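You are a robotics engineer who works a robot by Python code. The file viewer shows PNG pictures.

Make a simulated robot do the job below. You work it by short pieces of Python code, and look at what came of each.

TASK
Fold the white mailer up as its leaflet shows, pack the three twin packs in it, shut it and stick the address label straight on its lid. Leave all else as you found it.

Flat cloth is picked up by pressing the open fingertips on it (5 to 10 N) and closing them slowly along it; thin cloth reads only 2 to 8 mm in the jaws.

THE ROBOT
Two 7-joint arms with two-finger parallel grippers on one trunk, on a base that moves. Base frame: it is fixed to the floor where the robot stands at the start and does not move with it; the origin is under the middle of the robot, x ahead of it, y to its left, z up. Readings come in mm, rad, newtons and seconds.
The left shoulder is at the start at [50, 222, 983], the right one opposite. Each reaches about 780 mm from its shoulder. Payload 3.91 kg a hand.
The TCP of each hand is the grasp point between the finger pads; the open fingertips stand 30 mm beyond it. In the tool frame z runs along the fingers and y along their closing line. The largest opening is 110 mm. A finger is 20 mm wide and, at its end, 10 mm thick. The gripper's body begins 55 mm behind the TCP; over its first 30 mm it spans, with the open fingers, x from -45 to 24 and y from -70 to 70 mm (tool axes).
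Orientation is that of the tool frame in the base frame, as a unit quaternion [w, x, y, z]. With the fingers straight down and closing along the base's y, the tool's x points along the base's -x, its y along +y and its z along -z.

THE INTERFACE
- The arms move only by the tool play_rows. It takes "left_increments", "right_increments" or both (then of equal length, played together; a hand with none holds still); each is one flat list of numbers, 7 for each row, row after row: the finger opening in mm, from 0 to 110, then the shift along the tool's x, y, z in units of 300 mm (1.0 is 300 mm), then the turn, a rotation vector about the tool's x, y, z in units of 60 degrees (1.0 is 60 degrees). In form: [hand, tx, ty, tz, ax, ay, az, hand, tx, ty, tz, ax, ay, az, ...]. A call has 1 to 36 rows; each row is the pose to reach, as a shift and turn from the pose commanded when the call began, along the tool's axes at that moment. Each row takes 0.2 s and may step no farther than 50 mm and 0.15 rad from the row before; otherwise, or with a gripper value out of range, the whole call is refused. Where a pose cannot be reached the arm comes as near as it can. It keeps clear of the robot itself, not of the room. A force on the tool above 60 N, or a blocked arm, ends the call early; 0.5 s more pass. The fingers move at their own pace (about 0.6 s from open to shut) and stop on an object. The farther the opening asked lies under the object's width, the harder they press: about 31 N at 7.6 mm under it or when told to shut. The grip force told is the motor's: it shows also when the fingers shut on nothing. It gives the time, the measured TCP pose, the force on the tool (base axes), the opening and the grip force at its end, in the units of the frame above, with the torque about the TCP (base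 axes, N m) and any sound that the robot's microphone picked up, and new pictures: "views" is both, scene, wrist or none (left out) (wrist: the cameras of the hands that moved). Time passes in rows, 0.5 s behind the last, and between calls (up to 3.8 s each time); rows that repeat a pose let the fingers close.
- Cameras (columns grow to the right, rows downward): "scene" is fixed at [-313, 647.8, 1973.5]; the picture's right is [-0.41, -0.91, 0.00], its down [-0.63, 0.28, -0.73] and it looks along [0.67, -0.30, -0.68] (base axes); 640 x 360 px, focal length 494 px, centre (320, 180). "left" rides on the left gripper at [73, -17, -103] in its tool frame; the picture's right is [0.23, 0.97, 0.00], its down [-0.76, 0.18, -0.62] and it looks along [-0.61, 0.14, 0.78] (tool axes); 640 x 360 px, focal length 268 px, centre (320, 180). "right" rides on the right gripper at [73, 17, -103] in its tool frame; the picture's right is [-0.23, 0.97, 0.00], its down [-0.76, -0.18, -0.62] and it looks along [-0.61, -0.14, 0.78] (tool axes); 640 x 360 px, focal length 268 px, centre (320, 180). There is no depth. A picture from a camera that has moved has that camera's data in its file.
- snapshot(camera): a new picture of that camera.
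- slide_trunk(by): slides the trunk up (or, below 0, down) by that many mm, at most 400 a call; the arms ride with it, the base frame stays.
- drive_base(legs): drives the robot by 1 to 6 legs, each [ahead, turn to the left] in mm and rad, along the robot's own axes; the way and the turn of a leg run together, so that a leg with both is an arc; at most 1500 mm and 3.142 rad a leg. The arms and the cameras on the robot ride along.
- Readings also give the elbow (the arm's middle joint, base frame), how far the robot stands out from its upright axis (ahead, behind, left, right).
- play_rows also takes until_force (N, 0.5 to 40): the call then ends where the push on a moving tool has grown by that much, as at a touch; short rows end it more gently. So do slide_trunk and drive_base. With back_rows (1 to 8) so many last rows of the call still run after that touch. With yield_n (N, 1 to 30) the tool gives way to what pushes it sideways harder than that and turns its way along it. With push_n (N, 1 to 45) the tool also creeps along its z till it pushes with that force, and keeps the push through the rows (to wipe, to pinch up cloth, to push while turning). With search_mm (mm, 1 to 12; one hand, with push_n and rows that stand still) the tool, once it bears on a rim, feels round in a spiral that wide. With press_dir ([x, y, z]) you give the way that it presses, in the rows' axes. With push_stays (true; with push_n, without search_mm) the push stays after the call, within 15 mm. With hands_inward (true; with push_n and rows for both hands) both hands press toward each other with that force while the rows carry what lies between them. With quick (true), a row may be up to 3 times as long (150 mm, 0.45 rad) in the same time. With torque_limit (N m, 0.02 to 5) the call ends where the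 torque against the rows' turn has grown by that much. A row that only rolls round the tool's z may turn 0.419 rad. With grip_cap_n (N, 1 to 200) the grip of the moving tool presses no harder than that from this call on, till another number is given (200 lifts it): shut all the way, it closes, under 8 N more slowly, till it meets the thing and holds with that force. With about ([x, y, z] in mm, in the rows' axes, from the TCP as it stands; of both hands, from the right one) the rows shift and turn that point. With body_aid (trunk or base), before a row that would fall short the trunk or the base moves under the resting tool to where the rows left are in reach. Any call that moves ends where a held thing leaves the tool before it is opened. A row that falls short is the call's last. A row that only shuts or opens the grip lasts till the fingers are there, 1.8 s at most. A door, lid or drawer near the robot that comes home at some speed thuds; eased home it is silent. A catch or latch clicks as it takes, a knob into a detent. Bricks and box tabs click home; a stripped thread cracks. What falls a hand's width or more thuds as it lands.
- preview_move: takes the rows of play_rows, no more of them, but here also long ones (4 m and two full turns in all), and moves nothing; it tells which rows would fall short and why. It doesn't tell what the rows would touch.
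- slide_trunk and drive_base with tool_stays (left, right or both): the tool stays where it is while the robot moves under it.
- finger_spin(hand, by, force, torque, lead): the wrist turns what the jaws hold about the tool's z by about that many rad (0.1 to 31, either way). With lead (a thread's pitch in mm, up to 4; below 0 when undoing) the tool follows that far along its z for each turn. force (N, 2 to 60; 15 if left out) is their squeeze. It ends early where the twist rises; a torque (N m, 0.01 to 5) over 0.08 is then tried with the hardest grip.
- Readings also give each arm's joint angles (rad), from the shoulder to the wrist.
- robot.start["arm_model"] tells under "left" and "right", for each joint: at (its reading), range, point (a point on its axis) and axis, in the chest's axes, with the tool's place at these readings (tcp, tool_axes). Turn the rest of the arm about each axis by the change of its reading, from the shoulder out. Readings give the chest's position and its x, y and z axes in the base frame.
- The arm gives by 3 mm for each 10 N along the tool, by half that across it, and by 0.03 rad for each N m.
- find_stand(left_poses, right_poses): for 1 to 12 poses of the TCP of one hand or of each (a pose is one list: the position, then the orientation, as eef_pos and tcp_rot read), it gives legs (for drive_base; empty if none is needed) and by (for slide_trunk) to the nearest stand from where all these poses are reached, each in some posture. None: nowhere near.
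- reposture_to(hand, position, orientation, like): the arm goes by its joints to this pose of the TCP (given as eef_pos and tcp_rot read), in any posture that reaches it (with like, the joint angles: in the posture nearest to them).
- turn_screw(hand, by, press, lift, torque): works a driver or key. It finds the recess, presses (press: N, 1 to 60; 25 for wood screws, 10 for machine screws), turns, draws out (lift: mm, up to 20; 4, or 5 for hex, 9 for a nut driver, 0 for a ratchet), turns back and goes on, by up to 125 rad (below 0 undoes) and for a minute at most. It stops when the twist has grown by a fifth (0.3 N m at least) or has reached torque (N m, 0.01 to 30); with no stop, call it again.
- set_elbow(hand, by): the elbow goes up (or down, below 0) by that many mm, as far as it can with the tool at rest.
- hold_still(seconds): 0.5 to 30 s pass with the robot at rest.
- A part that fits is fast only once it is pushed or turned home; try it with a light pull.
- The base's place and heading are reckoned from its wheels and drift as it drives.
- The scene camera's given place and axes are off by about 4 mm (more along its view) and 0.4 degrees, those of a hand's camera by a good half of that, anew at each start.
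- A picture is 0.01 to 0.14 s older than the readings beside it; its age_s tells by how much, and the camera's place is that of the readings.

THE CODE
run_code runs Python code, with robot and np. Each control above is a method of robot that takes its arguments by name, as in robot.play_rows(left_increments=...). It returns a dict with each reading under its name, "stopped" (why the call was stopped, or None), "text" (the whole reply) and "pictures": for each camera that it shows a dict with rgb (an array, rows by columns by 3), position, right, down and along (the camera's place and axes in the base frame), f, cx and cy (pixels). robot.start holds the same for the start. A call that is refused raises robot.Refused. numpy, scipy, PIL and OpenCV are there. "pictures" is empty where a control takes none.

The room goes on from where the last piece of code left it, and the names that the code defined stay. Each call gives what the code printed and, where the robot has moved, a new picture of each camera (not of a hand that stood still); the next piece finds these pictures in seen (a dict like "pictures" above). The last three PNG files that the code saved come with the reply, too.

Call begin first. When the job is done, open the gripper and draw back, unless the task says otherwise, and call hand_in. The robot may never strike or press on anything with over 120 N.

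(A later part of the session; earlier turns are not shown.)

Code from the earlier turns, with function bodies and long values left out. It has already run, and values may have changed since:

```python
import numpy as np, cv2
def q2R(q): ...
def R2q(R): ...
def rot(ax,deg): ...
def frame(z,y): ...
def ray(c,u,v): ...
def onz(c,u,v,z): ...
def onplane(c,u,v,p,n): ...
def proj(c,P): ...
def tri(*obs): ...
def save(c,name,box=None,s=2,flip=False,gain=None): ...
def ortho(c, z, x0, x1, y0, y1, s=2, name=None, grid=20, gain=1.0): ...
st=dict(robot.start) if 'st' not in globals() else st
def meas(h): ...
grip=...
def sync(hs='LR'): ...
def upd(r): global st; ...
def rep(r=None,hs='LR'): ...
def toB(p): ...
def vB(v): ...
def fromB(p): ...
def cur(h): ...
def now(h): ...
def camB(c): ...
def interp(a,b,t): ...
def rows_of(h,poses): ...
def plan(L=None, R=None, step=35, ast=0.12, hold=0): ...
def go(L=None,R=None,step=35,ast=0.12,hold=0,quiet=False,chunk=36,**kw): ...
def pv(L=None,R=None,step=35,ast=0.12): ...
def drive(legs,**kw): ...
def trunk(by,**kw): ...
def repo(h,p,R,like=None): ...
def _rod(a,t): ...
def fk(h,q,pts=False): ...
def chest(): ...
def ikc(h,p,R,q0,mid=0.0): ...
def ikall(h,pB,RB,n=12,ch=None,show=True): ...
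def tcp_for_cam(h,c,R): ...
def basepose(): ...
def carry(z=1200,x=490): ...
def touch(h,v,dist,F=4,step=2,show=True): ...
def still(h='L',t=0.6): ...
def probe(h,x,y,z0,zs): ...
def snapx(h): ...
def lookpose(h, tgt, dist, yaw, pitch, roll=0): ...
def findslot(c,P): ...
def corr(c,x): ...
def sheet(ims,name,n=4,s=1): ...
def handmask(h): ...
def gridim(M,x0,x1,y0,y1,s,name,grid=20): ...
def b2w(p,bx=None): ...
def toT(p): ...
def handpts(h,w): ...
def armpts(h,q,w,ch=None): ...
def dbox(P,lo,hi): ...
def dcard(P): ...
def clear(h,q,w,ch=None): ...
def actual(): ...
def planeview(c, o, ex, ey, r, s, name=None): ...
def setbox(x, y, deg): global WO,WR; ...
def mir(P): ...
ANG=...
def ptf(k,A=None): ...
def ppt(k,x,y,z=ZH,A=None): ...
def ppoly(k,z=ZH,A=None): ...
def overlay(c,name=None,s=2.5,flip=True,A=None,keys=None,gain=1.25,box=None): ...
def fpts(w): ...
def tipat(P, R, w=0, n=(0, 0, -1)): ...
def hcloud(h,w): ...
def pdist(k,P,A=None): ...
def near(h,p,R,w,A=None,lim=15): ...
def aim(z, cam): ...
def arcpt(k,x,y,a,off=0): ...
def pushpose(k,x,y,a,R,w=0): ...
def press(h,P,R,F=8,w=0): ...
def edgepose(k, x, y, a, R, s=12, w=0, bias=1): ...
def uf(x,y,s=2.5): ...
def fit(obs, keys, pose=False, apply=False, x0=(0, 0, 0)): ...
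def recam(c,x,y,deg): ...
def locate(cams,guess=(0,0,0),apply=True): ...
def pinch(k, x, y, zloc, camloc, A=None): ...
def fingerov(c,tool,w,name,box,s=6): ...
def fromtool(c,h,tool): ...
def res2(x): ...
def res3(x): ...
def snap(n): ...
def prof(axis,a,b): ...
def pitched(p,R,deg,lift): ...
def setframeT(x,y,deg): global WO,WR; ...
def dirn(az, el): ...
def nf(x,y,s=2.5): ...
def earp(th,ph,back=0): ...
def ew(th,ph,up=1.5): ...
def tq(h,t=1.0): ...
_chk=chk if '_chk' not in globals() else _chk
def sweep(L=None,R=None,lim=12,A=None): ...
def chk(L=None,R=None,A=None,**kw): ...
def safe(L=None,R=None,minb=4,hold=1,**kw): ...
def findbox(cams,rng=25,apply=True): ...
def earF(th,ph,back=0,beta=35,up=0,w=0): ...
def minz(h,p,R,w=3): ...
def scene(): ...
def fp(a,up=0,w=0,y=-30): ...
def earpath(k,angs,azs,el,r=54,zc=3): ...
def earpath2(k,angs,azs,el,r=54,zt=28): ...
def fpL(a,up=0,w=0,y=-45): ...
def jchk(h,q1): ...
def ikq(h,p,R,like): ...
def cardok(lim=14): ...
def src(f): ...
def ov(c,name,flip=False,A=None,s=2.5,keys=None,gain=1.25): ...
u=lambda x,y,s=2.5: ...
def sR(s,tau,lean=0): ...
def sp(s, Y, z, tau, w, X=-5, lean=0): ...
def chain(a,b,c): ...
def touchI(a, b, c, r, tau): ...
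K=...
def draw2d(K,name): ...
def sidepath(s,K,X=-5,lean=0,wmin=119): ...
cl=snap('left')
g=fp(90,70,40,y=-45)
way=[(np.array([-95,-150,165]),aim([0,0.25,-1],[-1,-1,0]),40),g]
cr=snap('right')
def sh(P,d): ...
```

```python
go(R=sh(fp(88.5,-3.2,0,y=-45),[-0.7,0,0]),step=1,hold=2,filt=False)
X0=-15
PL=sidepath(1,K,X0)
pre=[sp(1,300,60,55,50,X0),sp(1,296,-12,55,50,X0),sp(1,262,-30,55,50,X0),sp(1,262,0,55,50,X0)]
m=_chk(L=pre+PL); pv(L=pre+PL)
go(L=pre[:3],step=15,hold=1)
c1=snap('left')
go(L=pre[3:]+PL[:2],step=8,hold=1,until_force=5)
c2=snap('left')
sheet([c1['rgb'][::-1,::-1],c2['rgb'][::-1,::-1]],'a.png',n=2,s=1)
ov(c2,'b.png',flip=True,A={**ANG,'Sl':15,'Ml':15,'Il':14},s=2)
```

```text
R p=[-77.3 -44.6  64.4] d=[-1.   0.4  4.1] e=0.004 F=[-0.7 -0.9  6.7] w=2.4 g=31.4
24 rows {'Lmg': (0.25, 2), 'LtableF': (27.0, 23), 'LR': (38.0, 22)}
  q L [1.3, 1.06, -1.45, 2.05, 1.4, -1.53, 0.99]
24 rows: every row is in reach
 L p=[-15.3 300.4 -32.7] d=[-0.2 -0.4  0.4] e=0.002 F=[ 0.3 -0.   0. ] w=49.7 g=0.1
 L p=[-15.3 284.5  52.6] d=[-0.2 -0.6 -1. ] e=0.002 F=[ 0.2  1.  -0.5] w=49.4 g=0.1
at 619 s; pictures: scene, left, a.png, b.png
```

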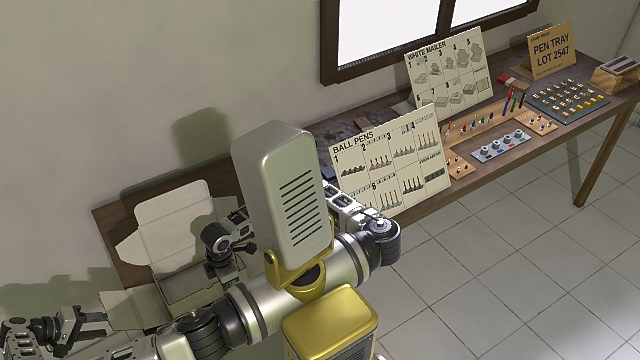

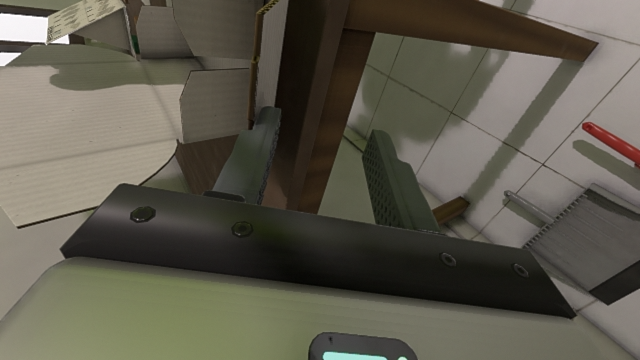

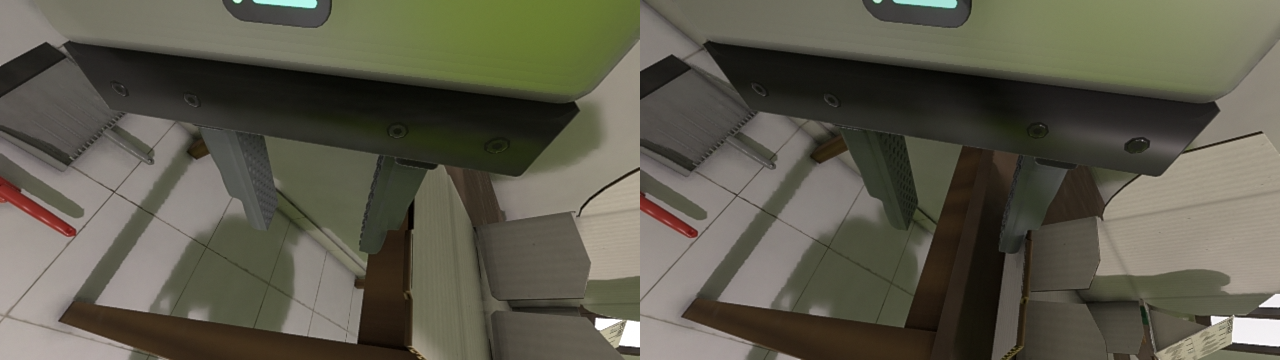

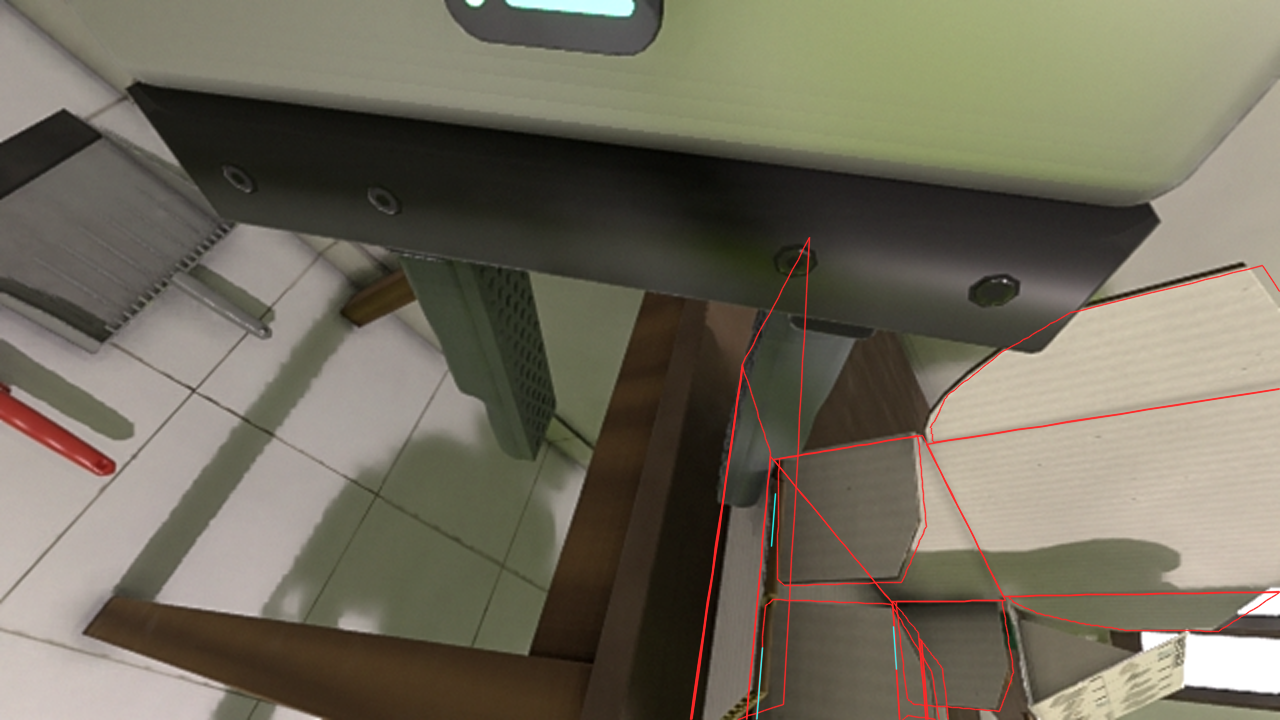

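```python
def RF(): print('   R holds F',vB(st['right_contact_force']),'p',now('R')[0])
r=go(L=PL[2:5],step=8,hold=1,until_force=5); c1=snap('left'); RF()
if not r['stopped']:
    r=go(L=PL[5:7],step=8,hold=1,until_force=5); RF()
c2=snap('left')
ov(c1,'a.png',flip=True,A={**ANG,'Sl':60,'Ml':15,'Il':14},s=2)
ov(c2,'b.png',flip=True,A={**ANG,'Sl':90,'Ml':15,'Il':14},s=2)
```

```text
L p=[-13.6 212.9 121.5] d=[1.4 1.  0. ] e=0.005 F=[-2.   1.  -0.4] w=70.5 g=0.0
   R holds F [ 0.3 -1.2  6.5] p [-77.1 -44.4  64.4]
 L p=[-14.1 149.4 127.7] d=[0.9 1.3 0.1] e=0.005 F=[ 1.2  1.5 -1. ] w=84.6 g=0.0
   R holds F [-0.2 -2.6  5.7] p [-77.1 -44.4  64.4]
at 627 s; pictures: scene, left, a.png, b.png
```

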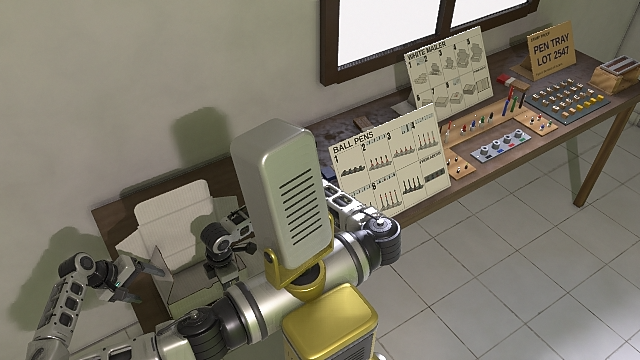

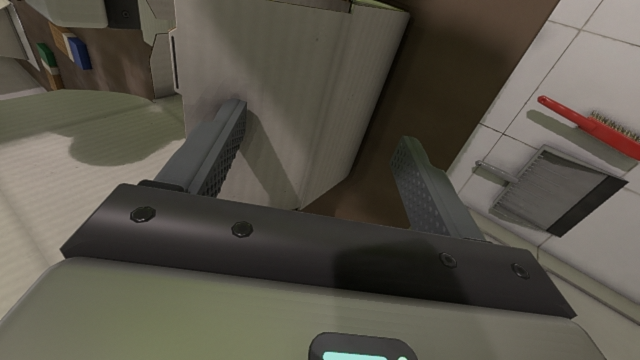

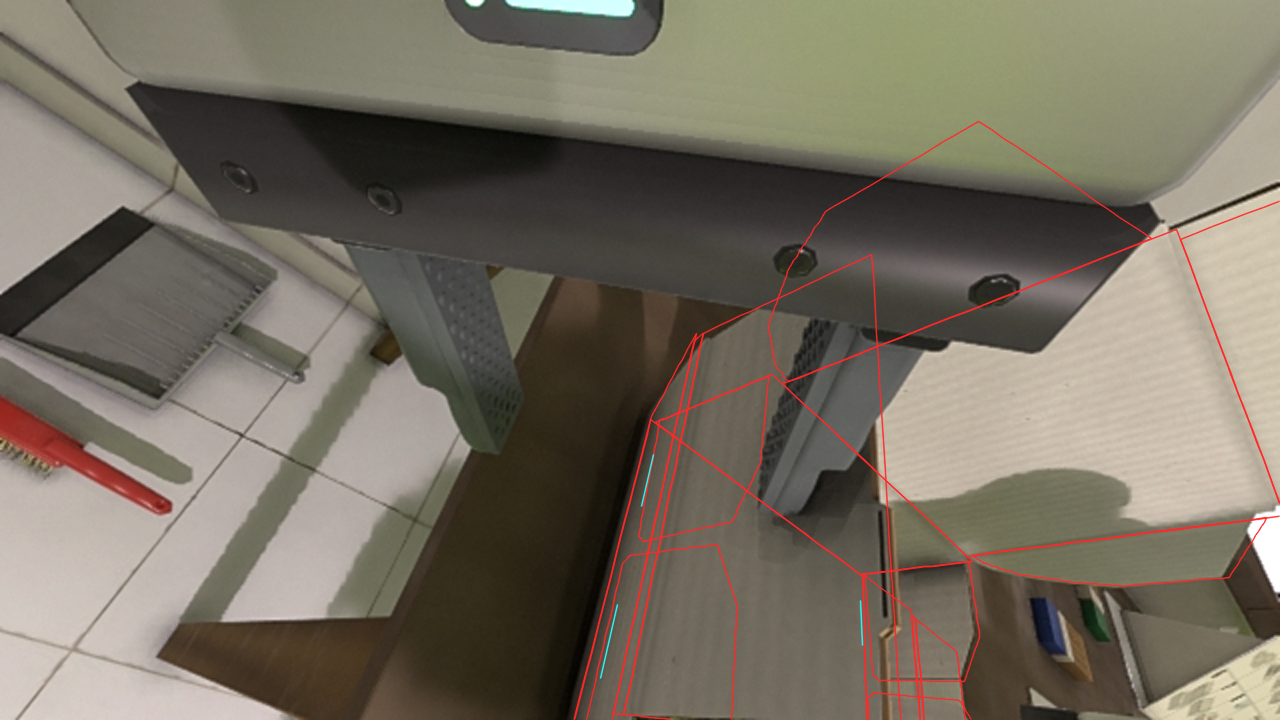

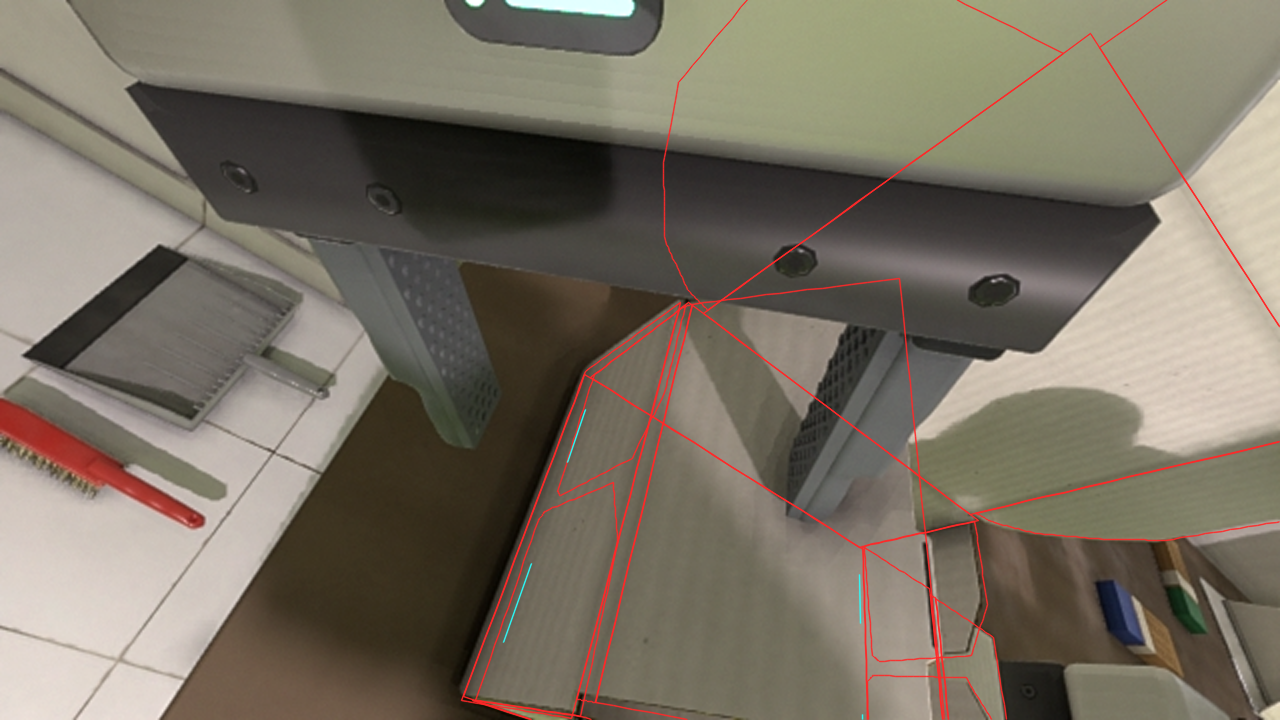

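```python
r=go(L=PL[7:11],step=6,hold=1,until_force=5); c1=snap('left'); RF()
ov(c1,'a.png',flip=True,A={**ANG,'Sl':90,'Ml':62,'Il':28},s=2,keys=['Sl','Ml','Il','base','B','F'])
cr=snap('right'); ov(cr,'b.png',flip=True,A={**ANG,'Sl':90,'Ml':62,'Il':28},s=2,keys=['Sl','Ml','Il','base','B','F'])
```

```text
L p=[-13.4 102.6  94.3] d=[1.6 0.2 0.6] e=0.005 F=[-0.4  0.4  2. ] w=73.8 g=0.6
   R holds F [ 1.8 -0.8  5.5] p [-77.  -44.4  64.4]
at 630 s; pictures: scene, left, a.png, b.png
```

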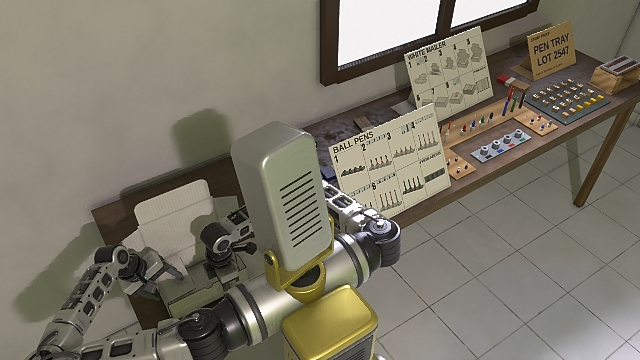

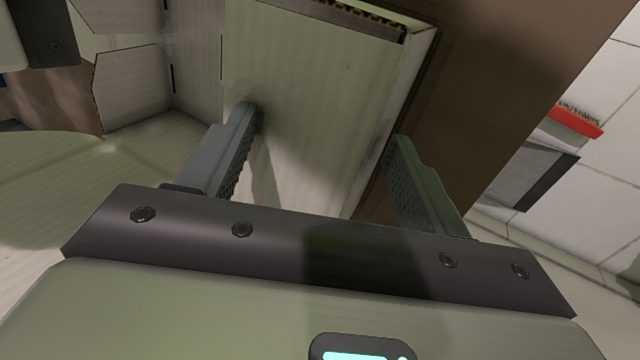

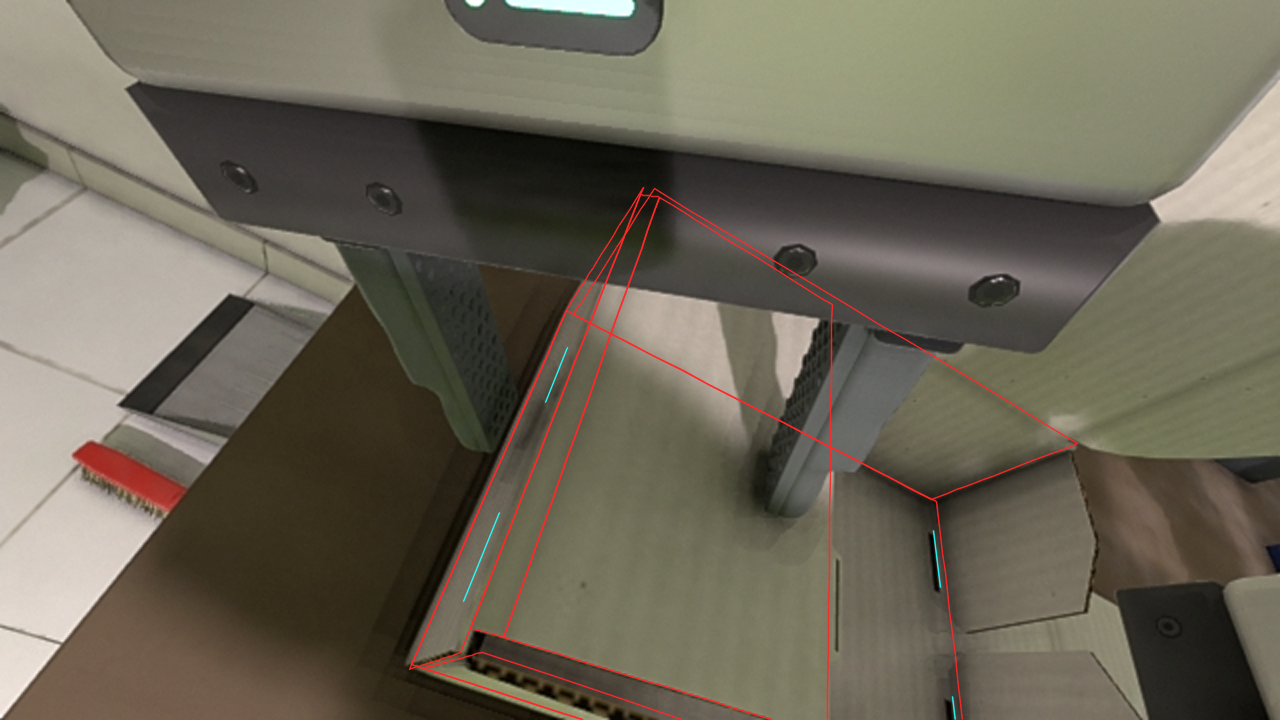

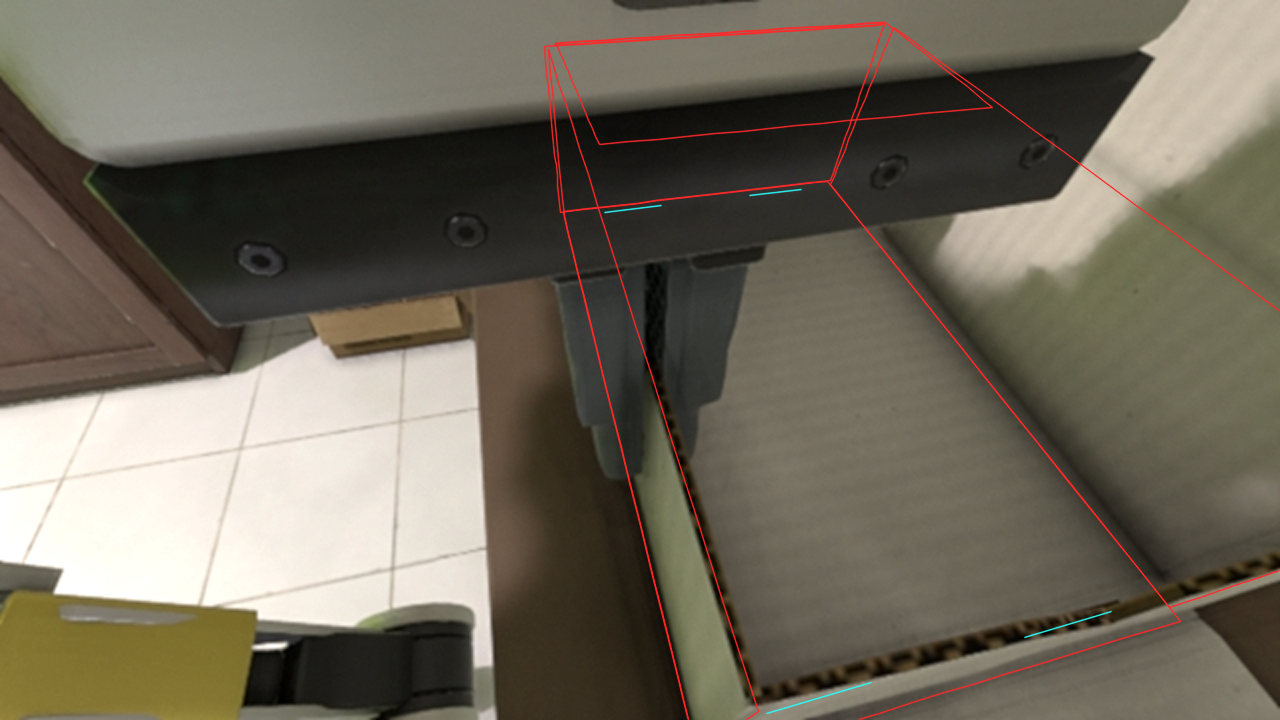

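```python
r=go(L=PL[11:13],step=5,hold=1,until_force=6); c1=snap('left'); RF()
ov(c1,'a.png',flip=True,A={**ANG,'Sl':90,'Ml':80,'Il':40},s=2,keys=['Sl','Ml','Il','base','B','F'])
if not r['stopped']:
    r=go(L=PL[13:15],step=5,hold=1,until_force=6); c2=snap('left'); RF()
    ov(c2,'b.png',flip=True,A={**ANG,'Sl':90,'Ml':90,'Il':60},s=2,keys=['Sl','Ml','Il','base','B','F'])
```

```text
L p=[-15.2  97.9  73.7] d=[-0.2 -0.6 -0.9] e=0.005 F=[ 0.5 -0.3  2.3] w=59.3 g=0.5
   R holds F [ 0.6 -0.9  5.7] p [-77.  -44.5  64.4]
STOP stopped in row 2 (left hand): the force on the tool changed by as much as was asked; the commanded pose now li
 L p=[-16.   99.8  73.4] d=[0. 0. 0.] e=0.000 F=[0.6 0.7 0. ] w=50.0 g=2.5
   R holds F [-0.1 -1.7  0.6] p [-76.9 -45.   64.6]
at 632 s; pictures: scene, left, a.png, b.png
```

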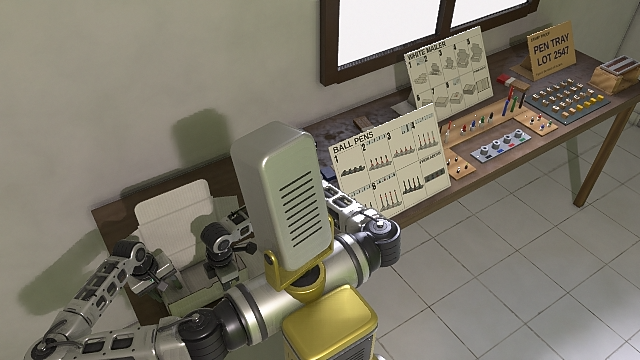

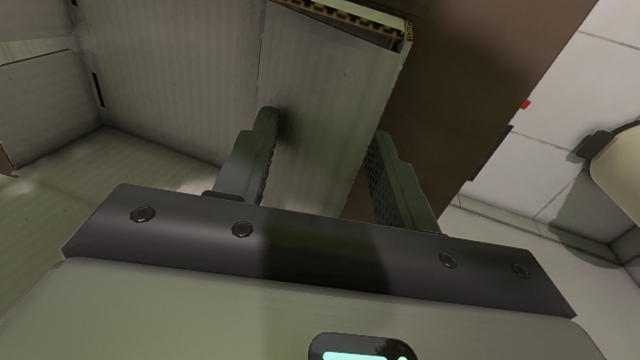

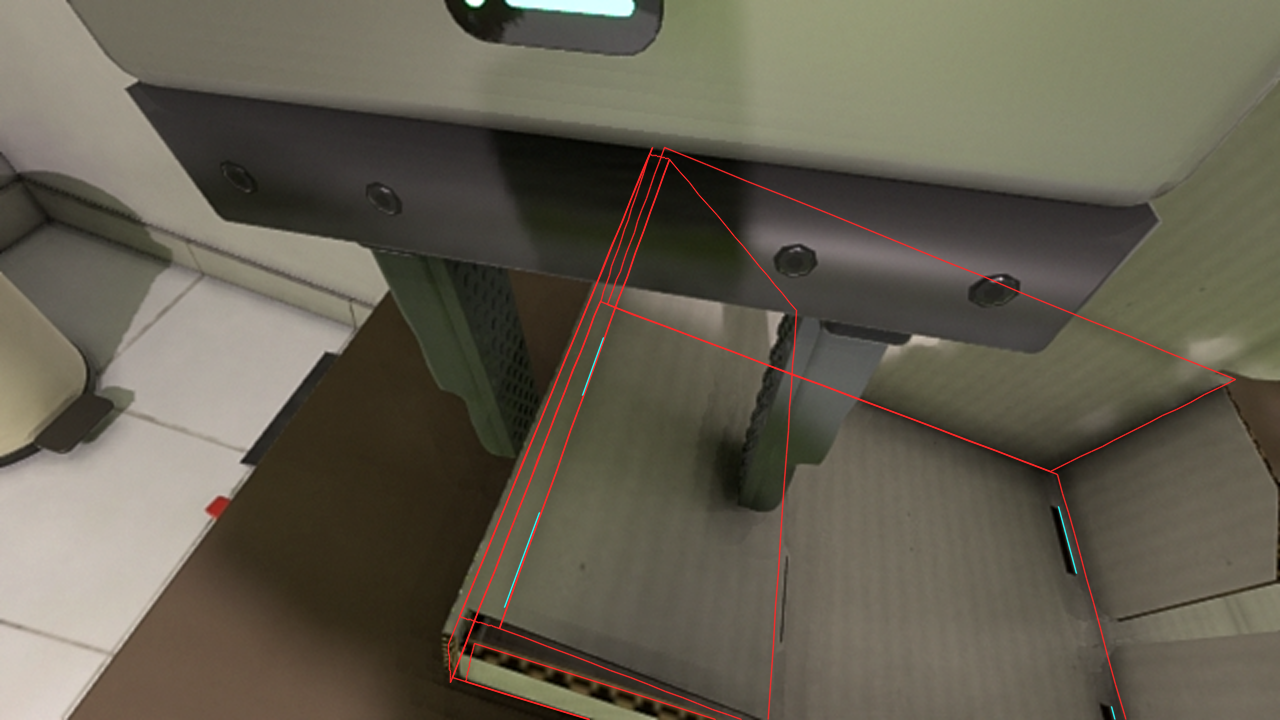

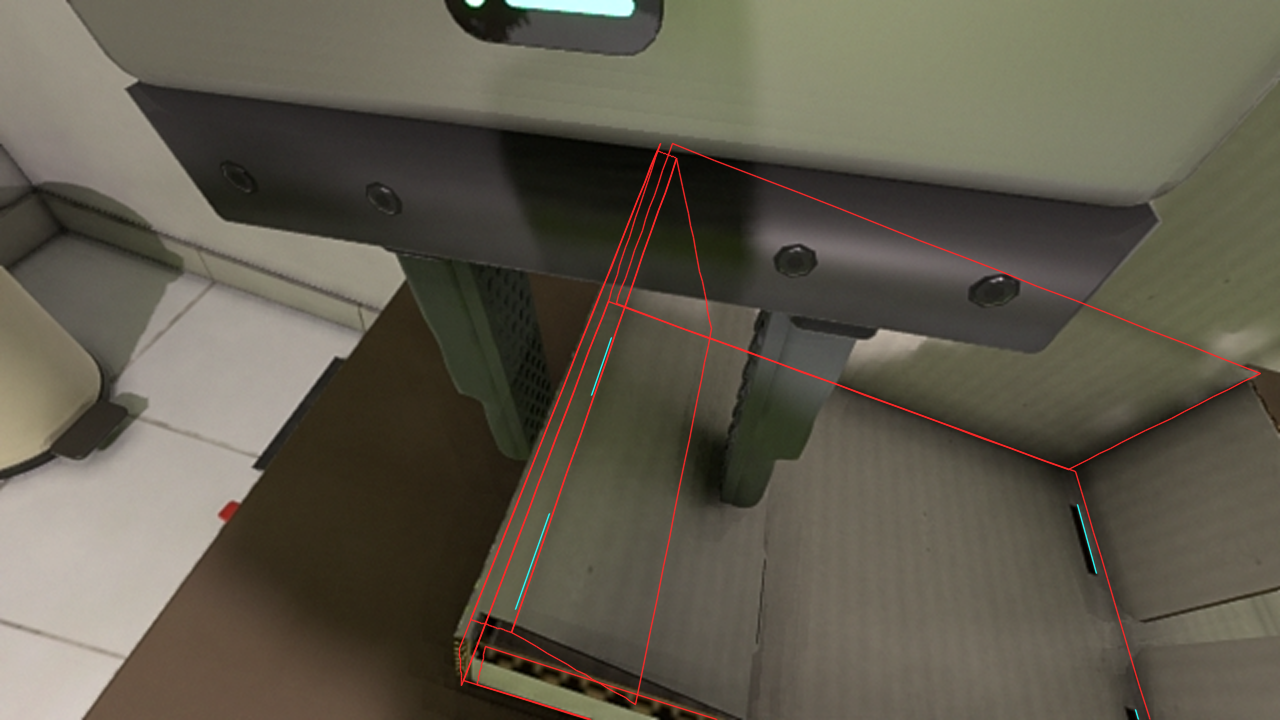

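```python
print(r['stopped'])
p,R=cur('R'); go(R=(p+[0,0,-2.5],R,0),step=1,hold=2,filt=False)
grip['L']=50.
def roll(h,P,F=8):
    for p,R,w in P:
        r=go(**{h:(p,R,None)},step=5,hold=1,until_force=F,quiet=True,filt=False)
        if r['stopped']: return r
        r=go(**{h:(p,R,w)},hold=1,filt=False)
        if r['stopped']: return r
    return r
K2=[(90,90,45,54,10,0),(90,90,53,54,7,0),(90,90,60,54,5,0),(90,90,67,53.5,2.5,0)]
P2=sidepath(1,K2,X0,wmin=119.5)
print([round(p[2],1) for p in P2])
r=roll('L',P2); RF()
c2=snap('left'); ov(c2,'b.png',flip=True,A={**ANG,'Sl':90,'Ml':90,'Il':67},s=2,keys=['Sl','Ml','Il','base','B','F'])
```

```text
stopped in row 2 (left hand): the force on the tool changed by as much as was asked; the commanded pose now lies on the row's line, as far along as the tool got
 R p=[-77.  -44.8  64.4] d=[-0.1  0.1  2.3] e=0.002 F=[ 0.2 -1.4  5.2] w=2.4 g=31.2
[np.float64(50.5), np.float64(44.5), np.float64(38.9), np.float64(32.8)]
 L p=[-13.9  97.7  66.7] d=[ 1.1 -2.2 -0.4] e=0.005 F=[-0.7 -1.2  1.5] w=50.6 g=1.0
 L p=[-13.2 100.   64.4] d=[ 1.8 -1.1  0.5] e=0.009 F=[-1.4 -1.8  1.7] w=44.6 g=0.6
 L p=[-13.8 101.2  61.1] d=[ 1.2 -1.5 -0.2] e=0.010 F=[-0.5 -1.2  1.7] w=38.8 g=0.5
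 L p=[-12.9 103.   59.7] d=[ 2.1 -1.4  0. ] e=0.004 F=[-0.5 -2.5  0. ] w=33.4 g=1.0
   R holds F [-0.6  0.3  4.1] p [-77.1 -44.2  64.4]
at 639 s; pictures: scene, left, b.png
```

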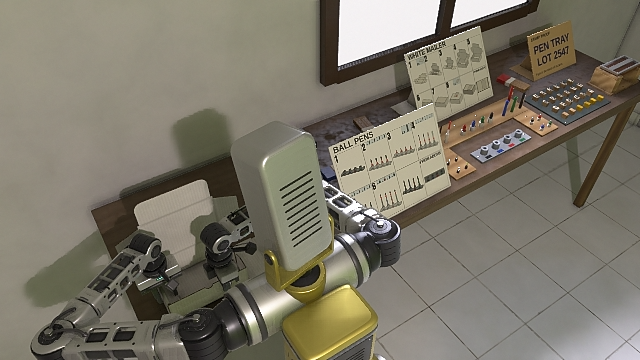

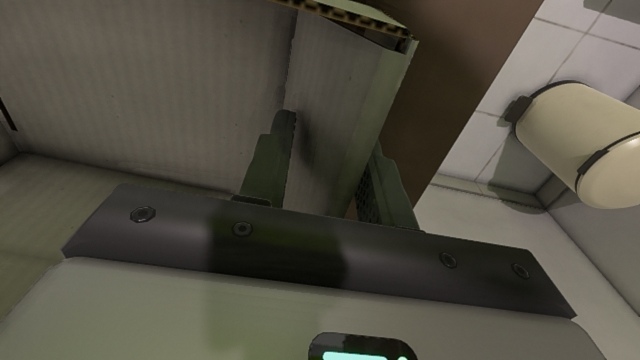

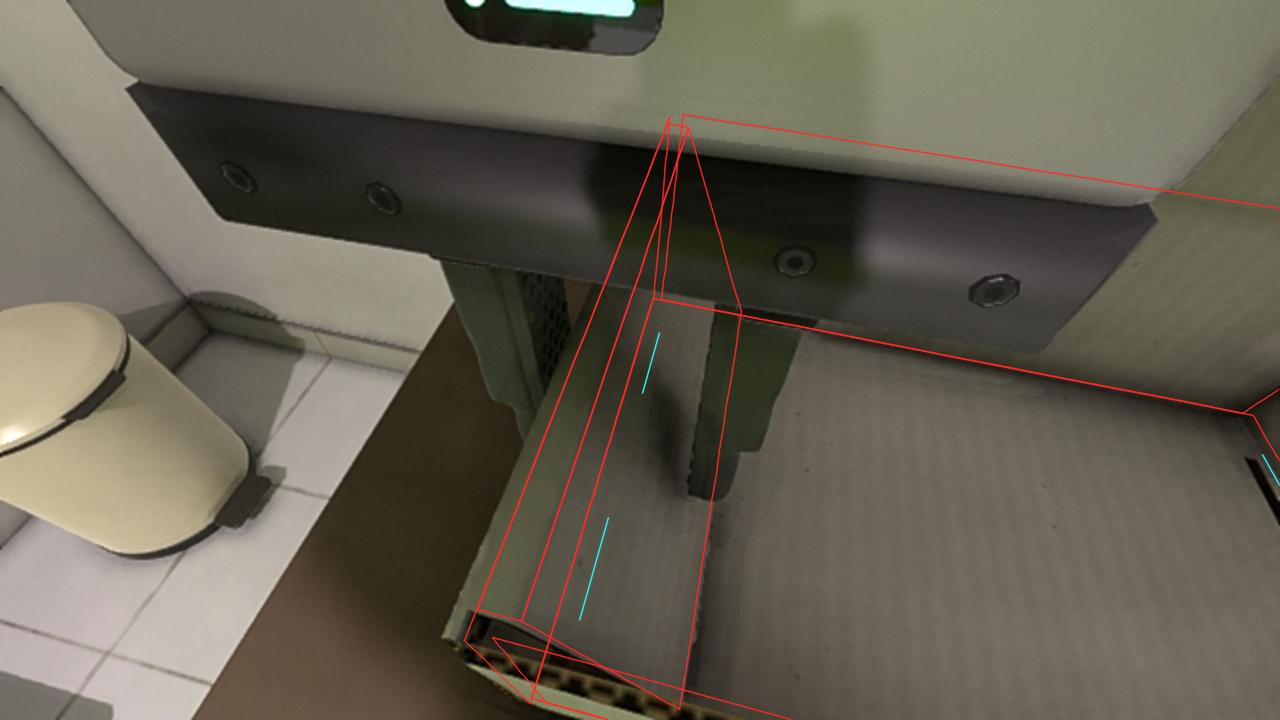

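```python
K3=[(90,90,73,53.5,0,0),(90,90,79,53.5,0,0),(90,90,84,53.5,0,0)]
P3=sidepath(1,K3,X0,wmin=119)
print([round(p[2],1) for p in P3])
r=roll('L',P3,F=12); RF()
c1=snap('left'); ov(c1,'a.png',flip=True,A={**ANG,'Sl':90,'Ml':90,'Il':84},s=2,keys=['Sl','Ml','Il','base','B','F'])
print(r['text'])
```

```text
[np.float64(27.1), np.float64(21.7), np.float64(17.1)]
 L p=[-13.6 103.5  59.1] d=[ 1.4 -2.   0.7] e=0.002 F=[-0.2 -2.2  0.1] w=27.5 g=0.9
 L p=[-13.4 106.3  58. ] d=[ 1.6 -1.8  1.1] e=0.013 F=[-1.7 -3.   3.9] w=24.2 g=11.2
 L p=[-13.6 107.4  59.2] d=[ 1.4 -3.   3.2] e=0.020 F=[-2.6 -5.7  7.3] w=21.9 g=18.7
   R holds F [0.7 4.4 3.5] p [-75.5 -44.1  64.7]
clock: 643.6
left_eef_pos: [595.0, 715.2, 839.2]
left_tcp_rot: [0.001, -0.075, 0.997, -0.01]
left_contact_force: [-1.7, -6.0, 7.3]
left_mean force: [-1.82, -5.71, 7.31]
left_ft_torque: [-0.58, 0.08, 0.05]
left_gripper_width: 21.9
left_grasp_force: 18.7
left_joint angles: [1.339, 1.047, -1.487, 2.046, 1.424, -1.501, 0.995]
left_elbow: [391.4, 923.1, 1046.2]
right_eef_pos: [557.0, 556.0, 844.7]
right_tcp_rot: [-0.013, 0.758, -0.653, 0.011]
right_contact_force: [0.0, 4.5, 3.5]
right_mean force: [0.51, 4.27, 3.41]
right_ft_torque: [-0.12, -0.04, 0.01]
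right_gripper_width: 2.4
right_grasp_force: 30.9
right_joint angles: [1.393, 0.005, -1.58, 1.742, 1.361, -1.595, 0.168]
right_elbow: [621.4, 274.7, 1030.0]
left joints allow a turn about the tool's z of: [4.014, -1.92]
trunk travel left (down, up): [-326.0, 157.0]
robot x, y, heading: [249.2, 427.3, 0.149]
stands out: [431.0, 293.0, 533.0, 293.0]
chest position: [250.8, 424.5, 1083.6]
chest axes: [[0.9884, 0.1519, 0.0009], [-0.1519, 0.9884, 0.0003], [-0.0008, -0.0004, 1.0]]
at 644 s; pictures: scene, left, a.png
```

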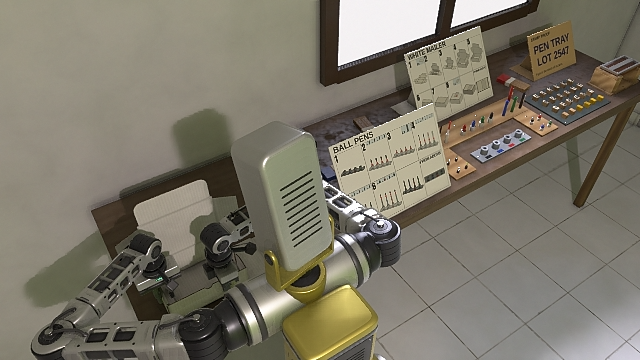

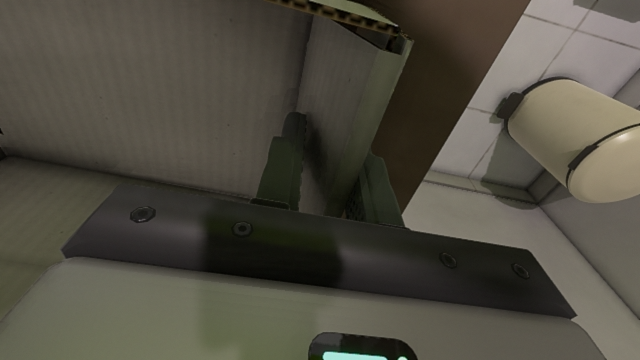

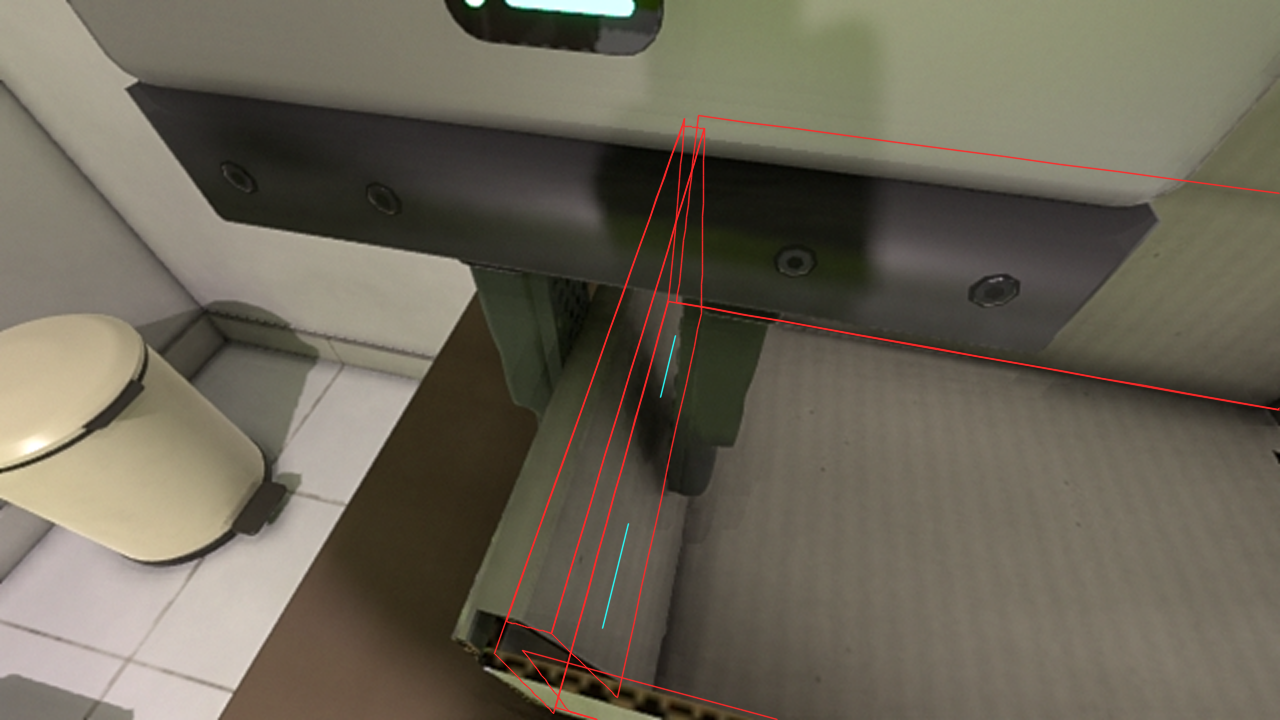

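```python
p,R=cur('L')
r=go(L=(p+[1,-1.5,6],R,None),step=2,hold=2,filt=False); RF()
c1=snap('left')
p,R=cur('L')
r=go(L=(p+[0,1.5,1],R,13),hold=3,filt=False); RF()
c2=snap('left')
ov(c1,'a.png',flip=True,A={**ANG,'Sl':90,'Ml':90,'Il':84},s=2,keys=['Sl','Ml','Il','base','B','F'])
ov(c2,'b.png',flip=True,A={**ANG,'Sl':90,'Ml':90,'Il':90},s=2,keys=['Sl','Ml','Il','base','B','F'])
```

```text
L p=[-13.3 107.   62.5] d=[ 0.7 -1.9  0.5] e=0.016 F=[-2.2 -2.6 -0.4] w=21.6 g=17.5
   R holds F [-0.9  1.7  6.1] p [-76.2 -45.5  63.4]
 L p=[-12.3 109.3  61.4] d=[ 1.7 -1.2 -1.6] e=0.014 F=[-1.  -0.5 -0.8] w=19.4 g=24.3
   R holds F [-0.2  0.7  6.3] p [-76.1 -45.6  63.5]
at 646 s; pictures: scene, a.png, b.png
```

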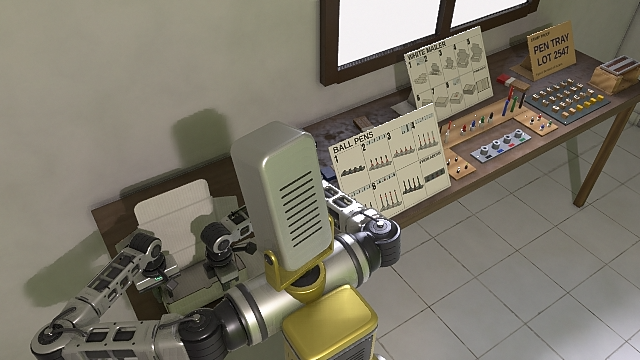

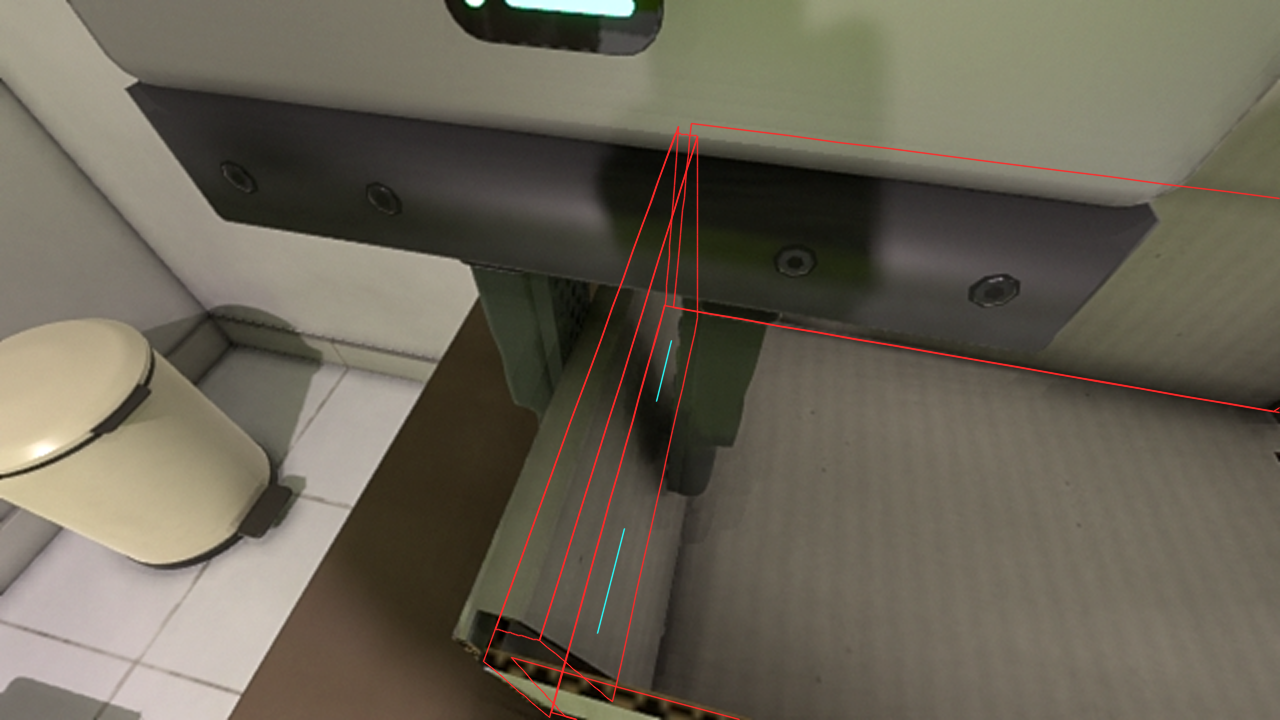

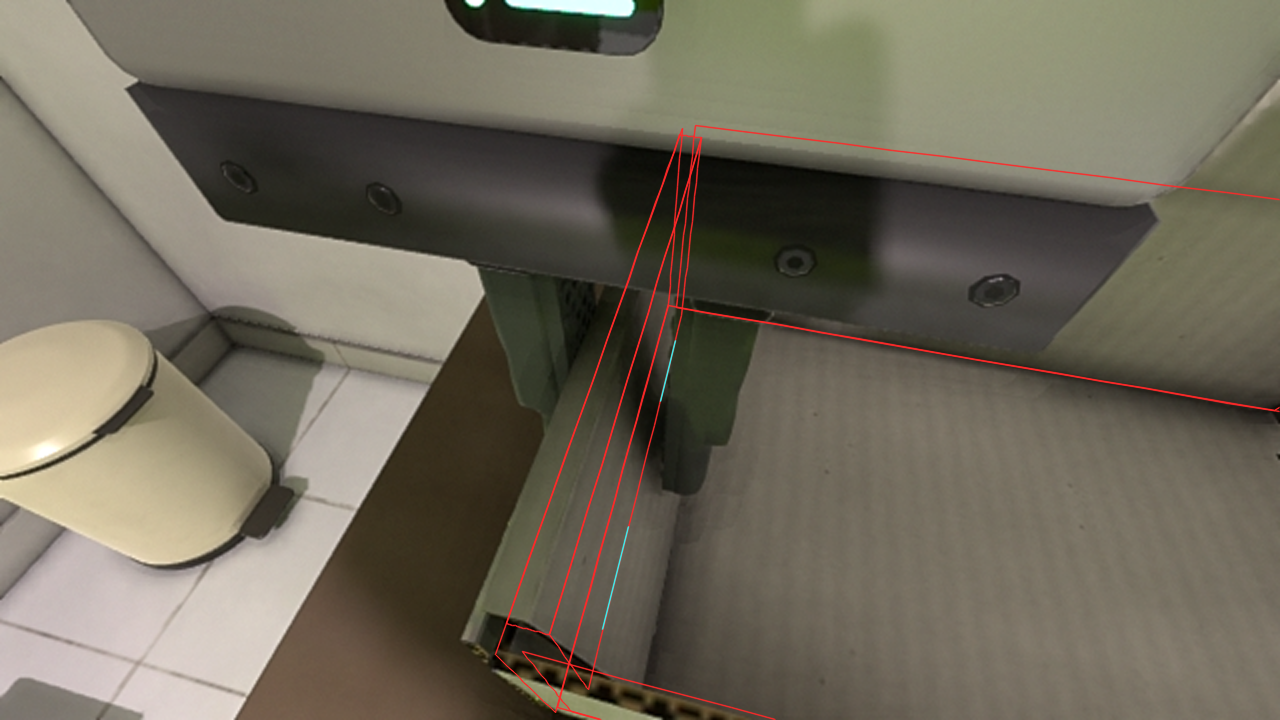

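```python
save(c2,'a.png',box=(260,0,440,130),s=7,flip=True,gain=1.7)
p,R=cur('L')
r=go(L=(p+[0,0.5,-1],R,0),hold=6,filt=False); RF(); print(r['text'][:200])
c3=snap('left'); save(c3,'b.png',box=(260,0,440,130),s=7,flip=True,gain=1.7)
```

```text
L p=[-12.1 109.8  63.4] d=[ 1.9 -1.2  1.4] e=0.011 F=[-0.8  0.4 -0.3] w=14.7 g=25.1
   R holds F [0.9 1.1 6.8] p [-75.9 -45.6  63.1]
clock: 647.3
left_eef_pos: [596.1, 717.7, 843.4]
left_tcp_rot: [0.003, -0.075, 0.997, -0.004]
left_contact_force: [-0.9, 0.3, -0.3]
left_mean force: [-0.64, -0.48, -0.11]
left_ft_torque: [-0.42, -0.03
at 647 s; pictures: scene, left, a.png, b.png
```

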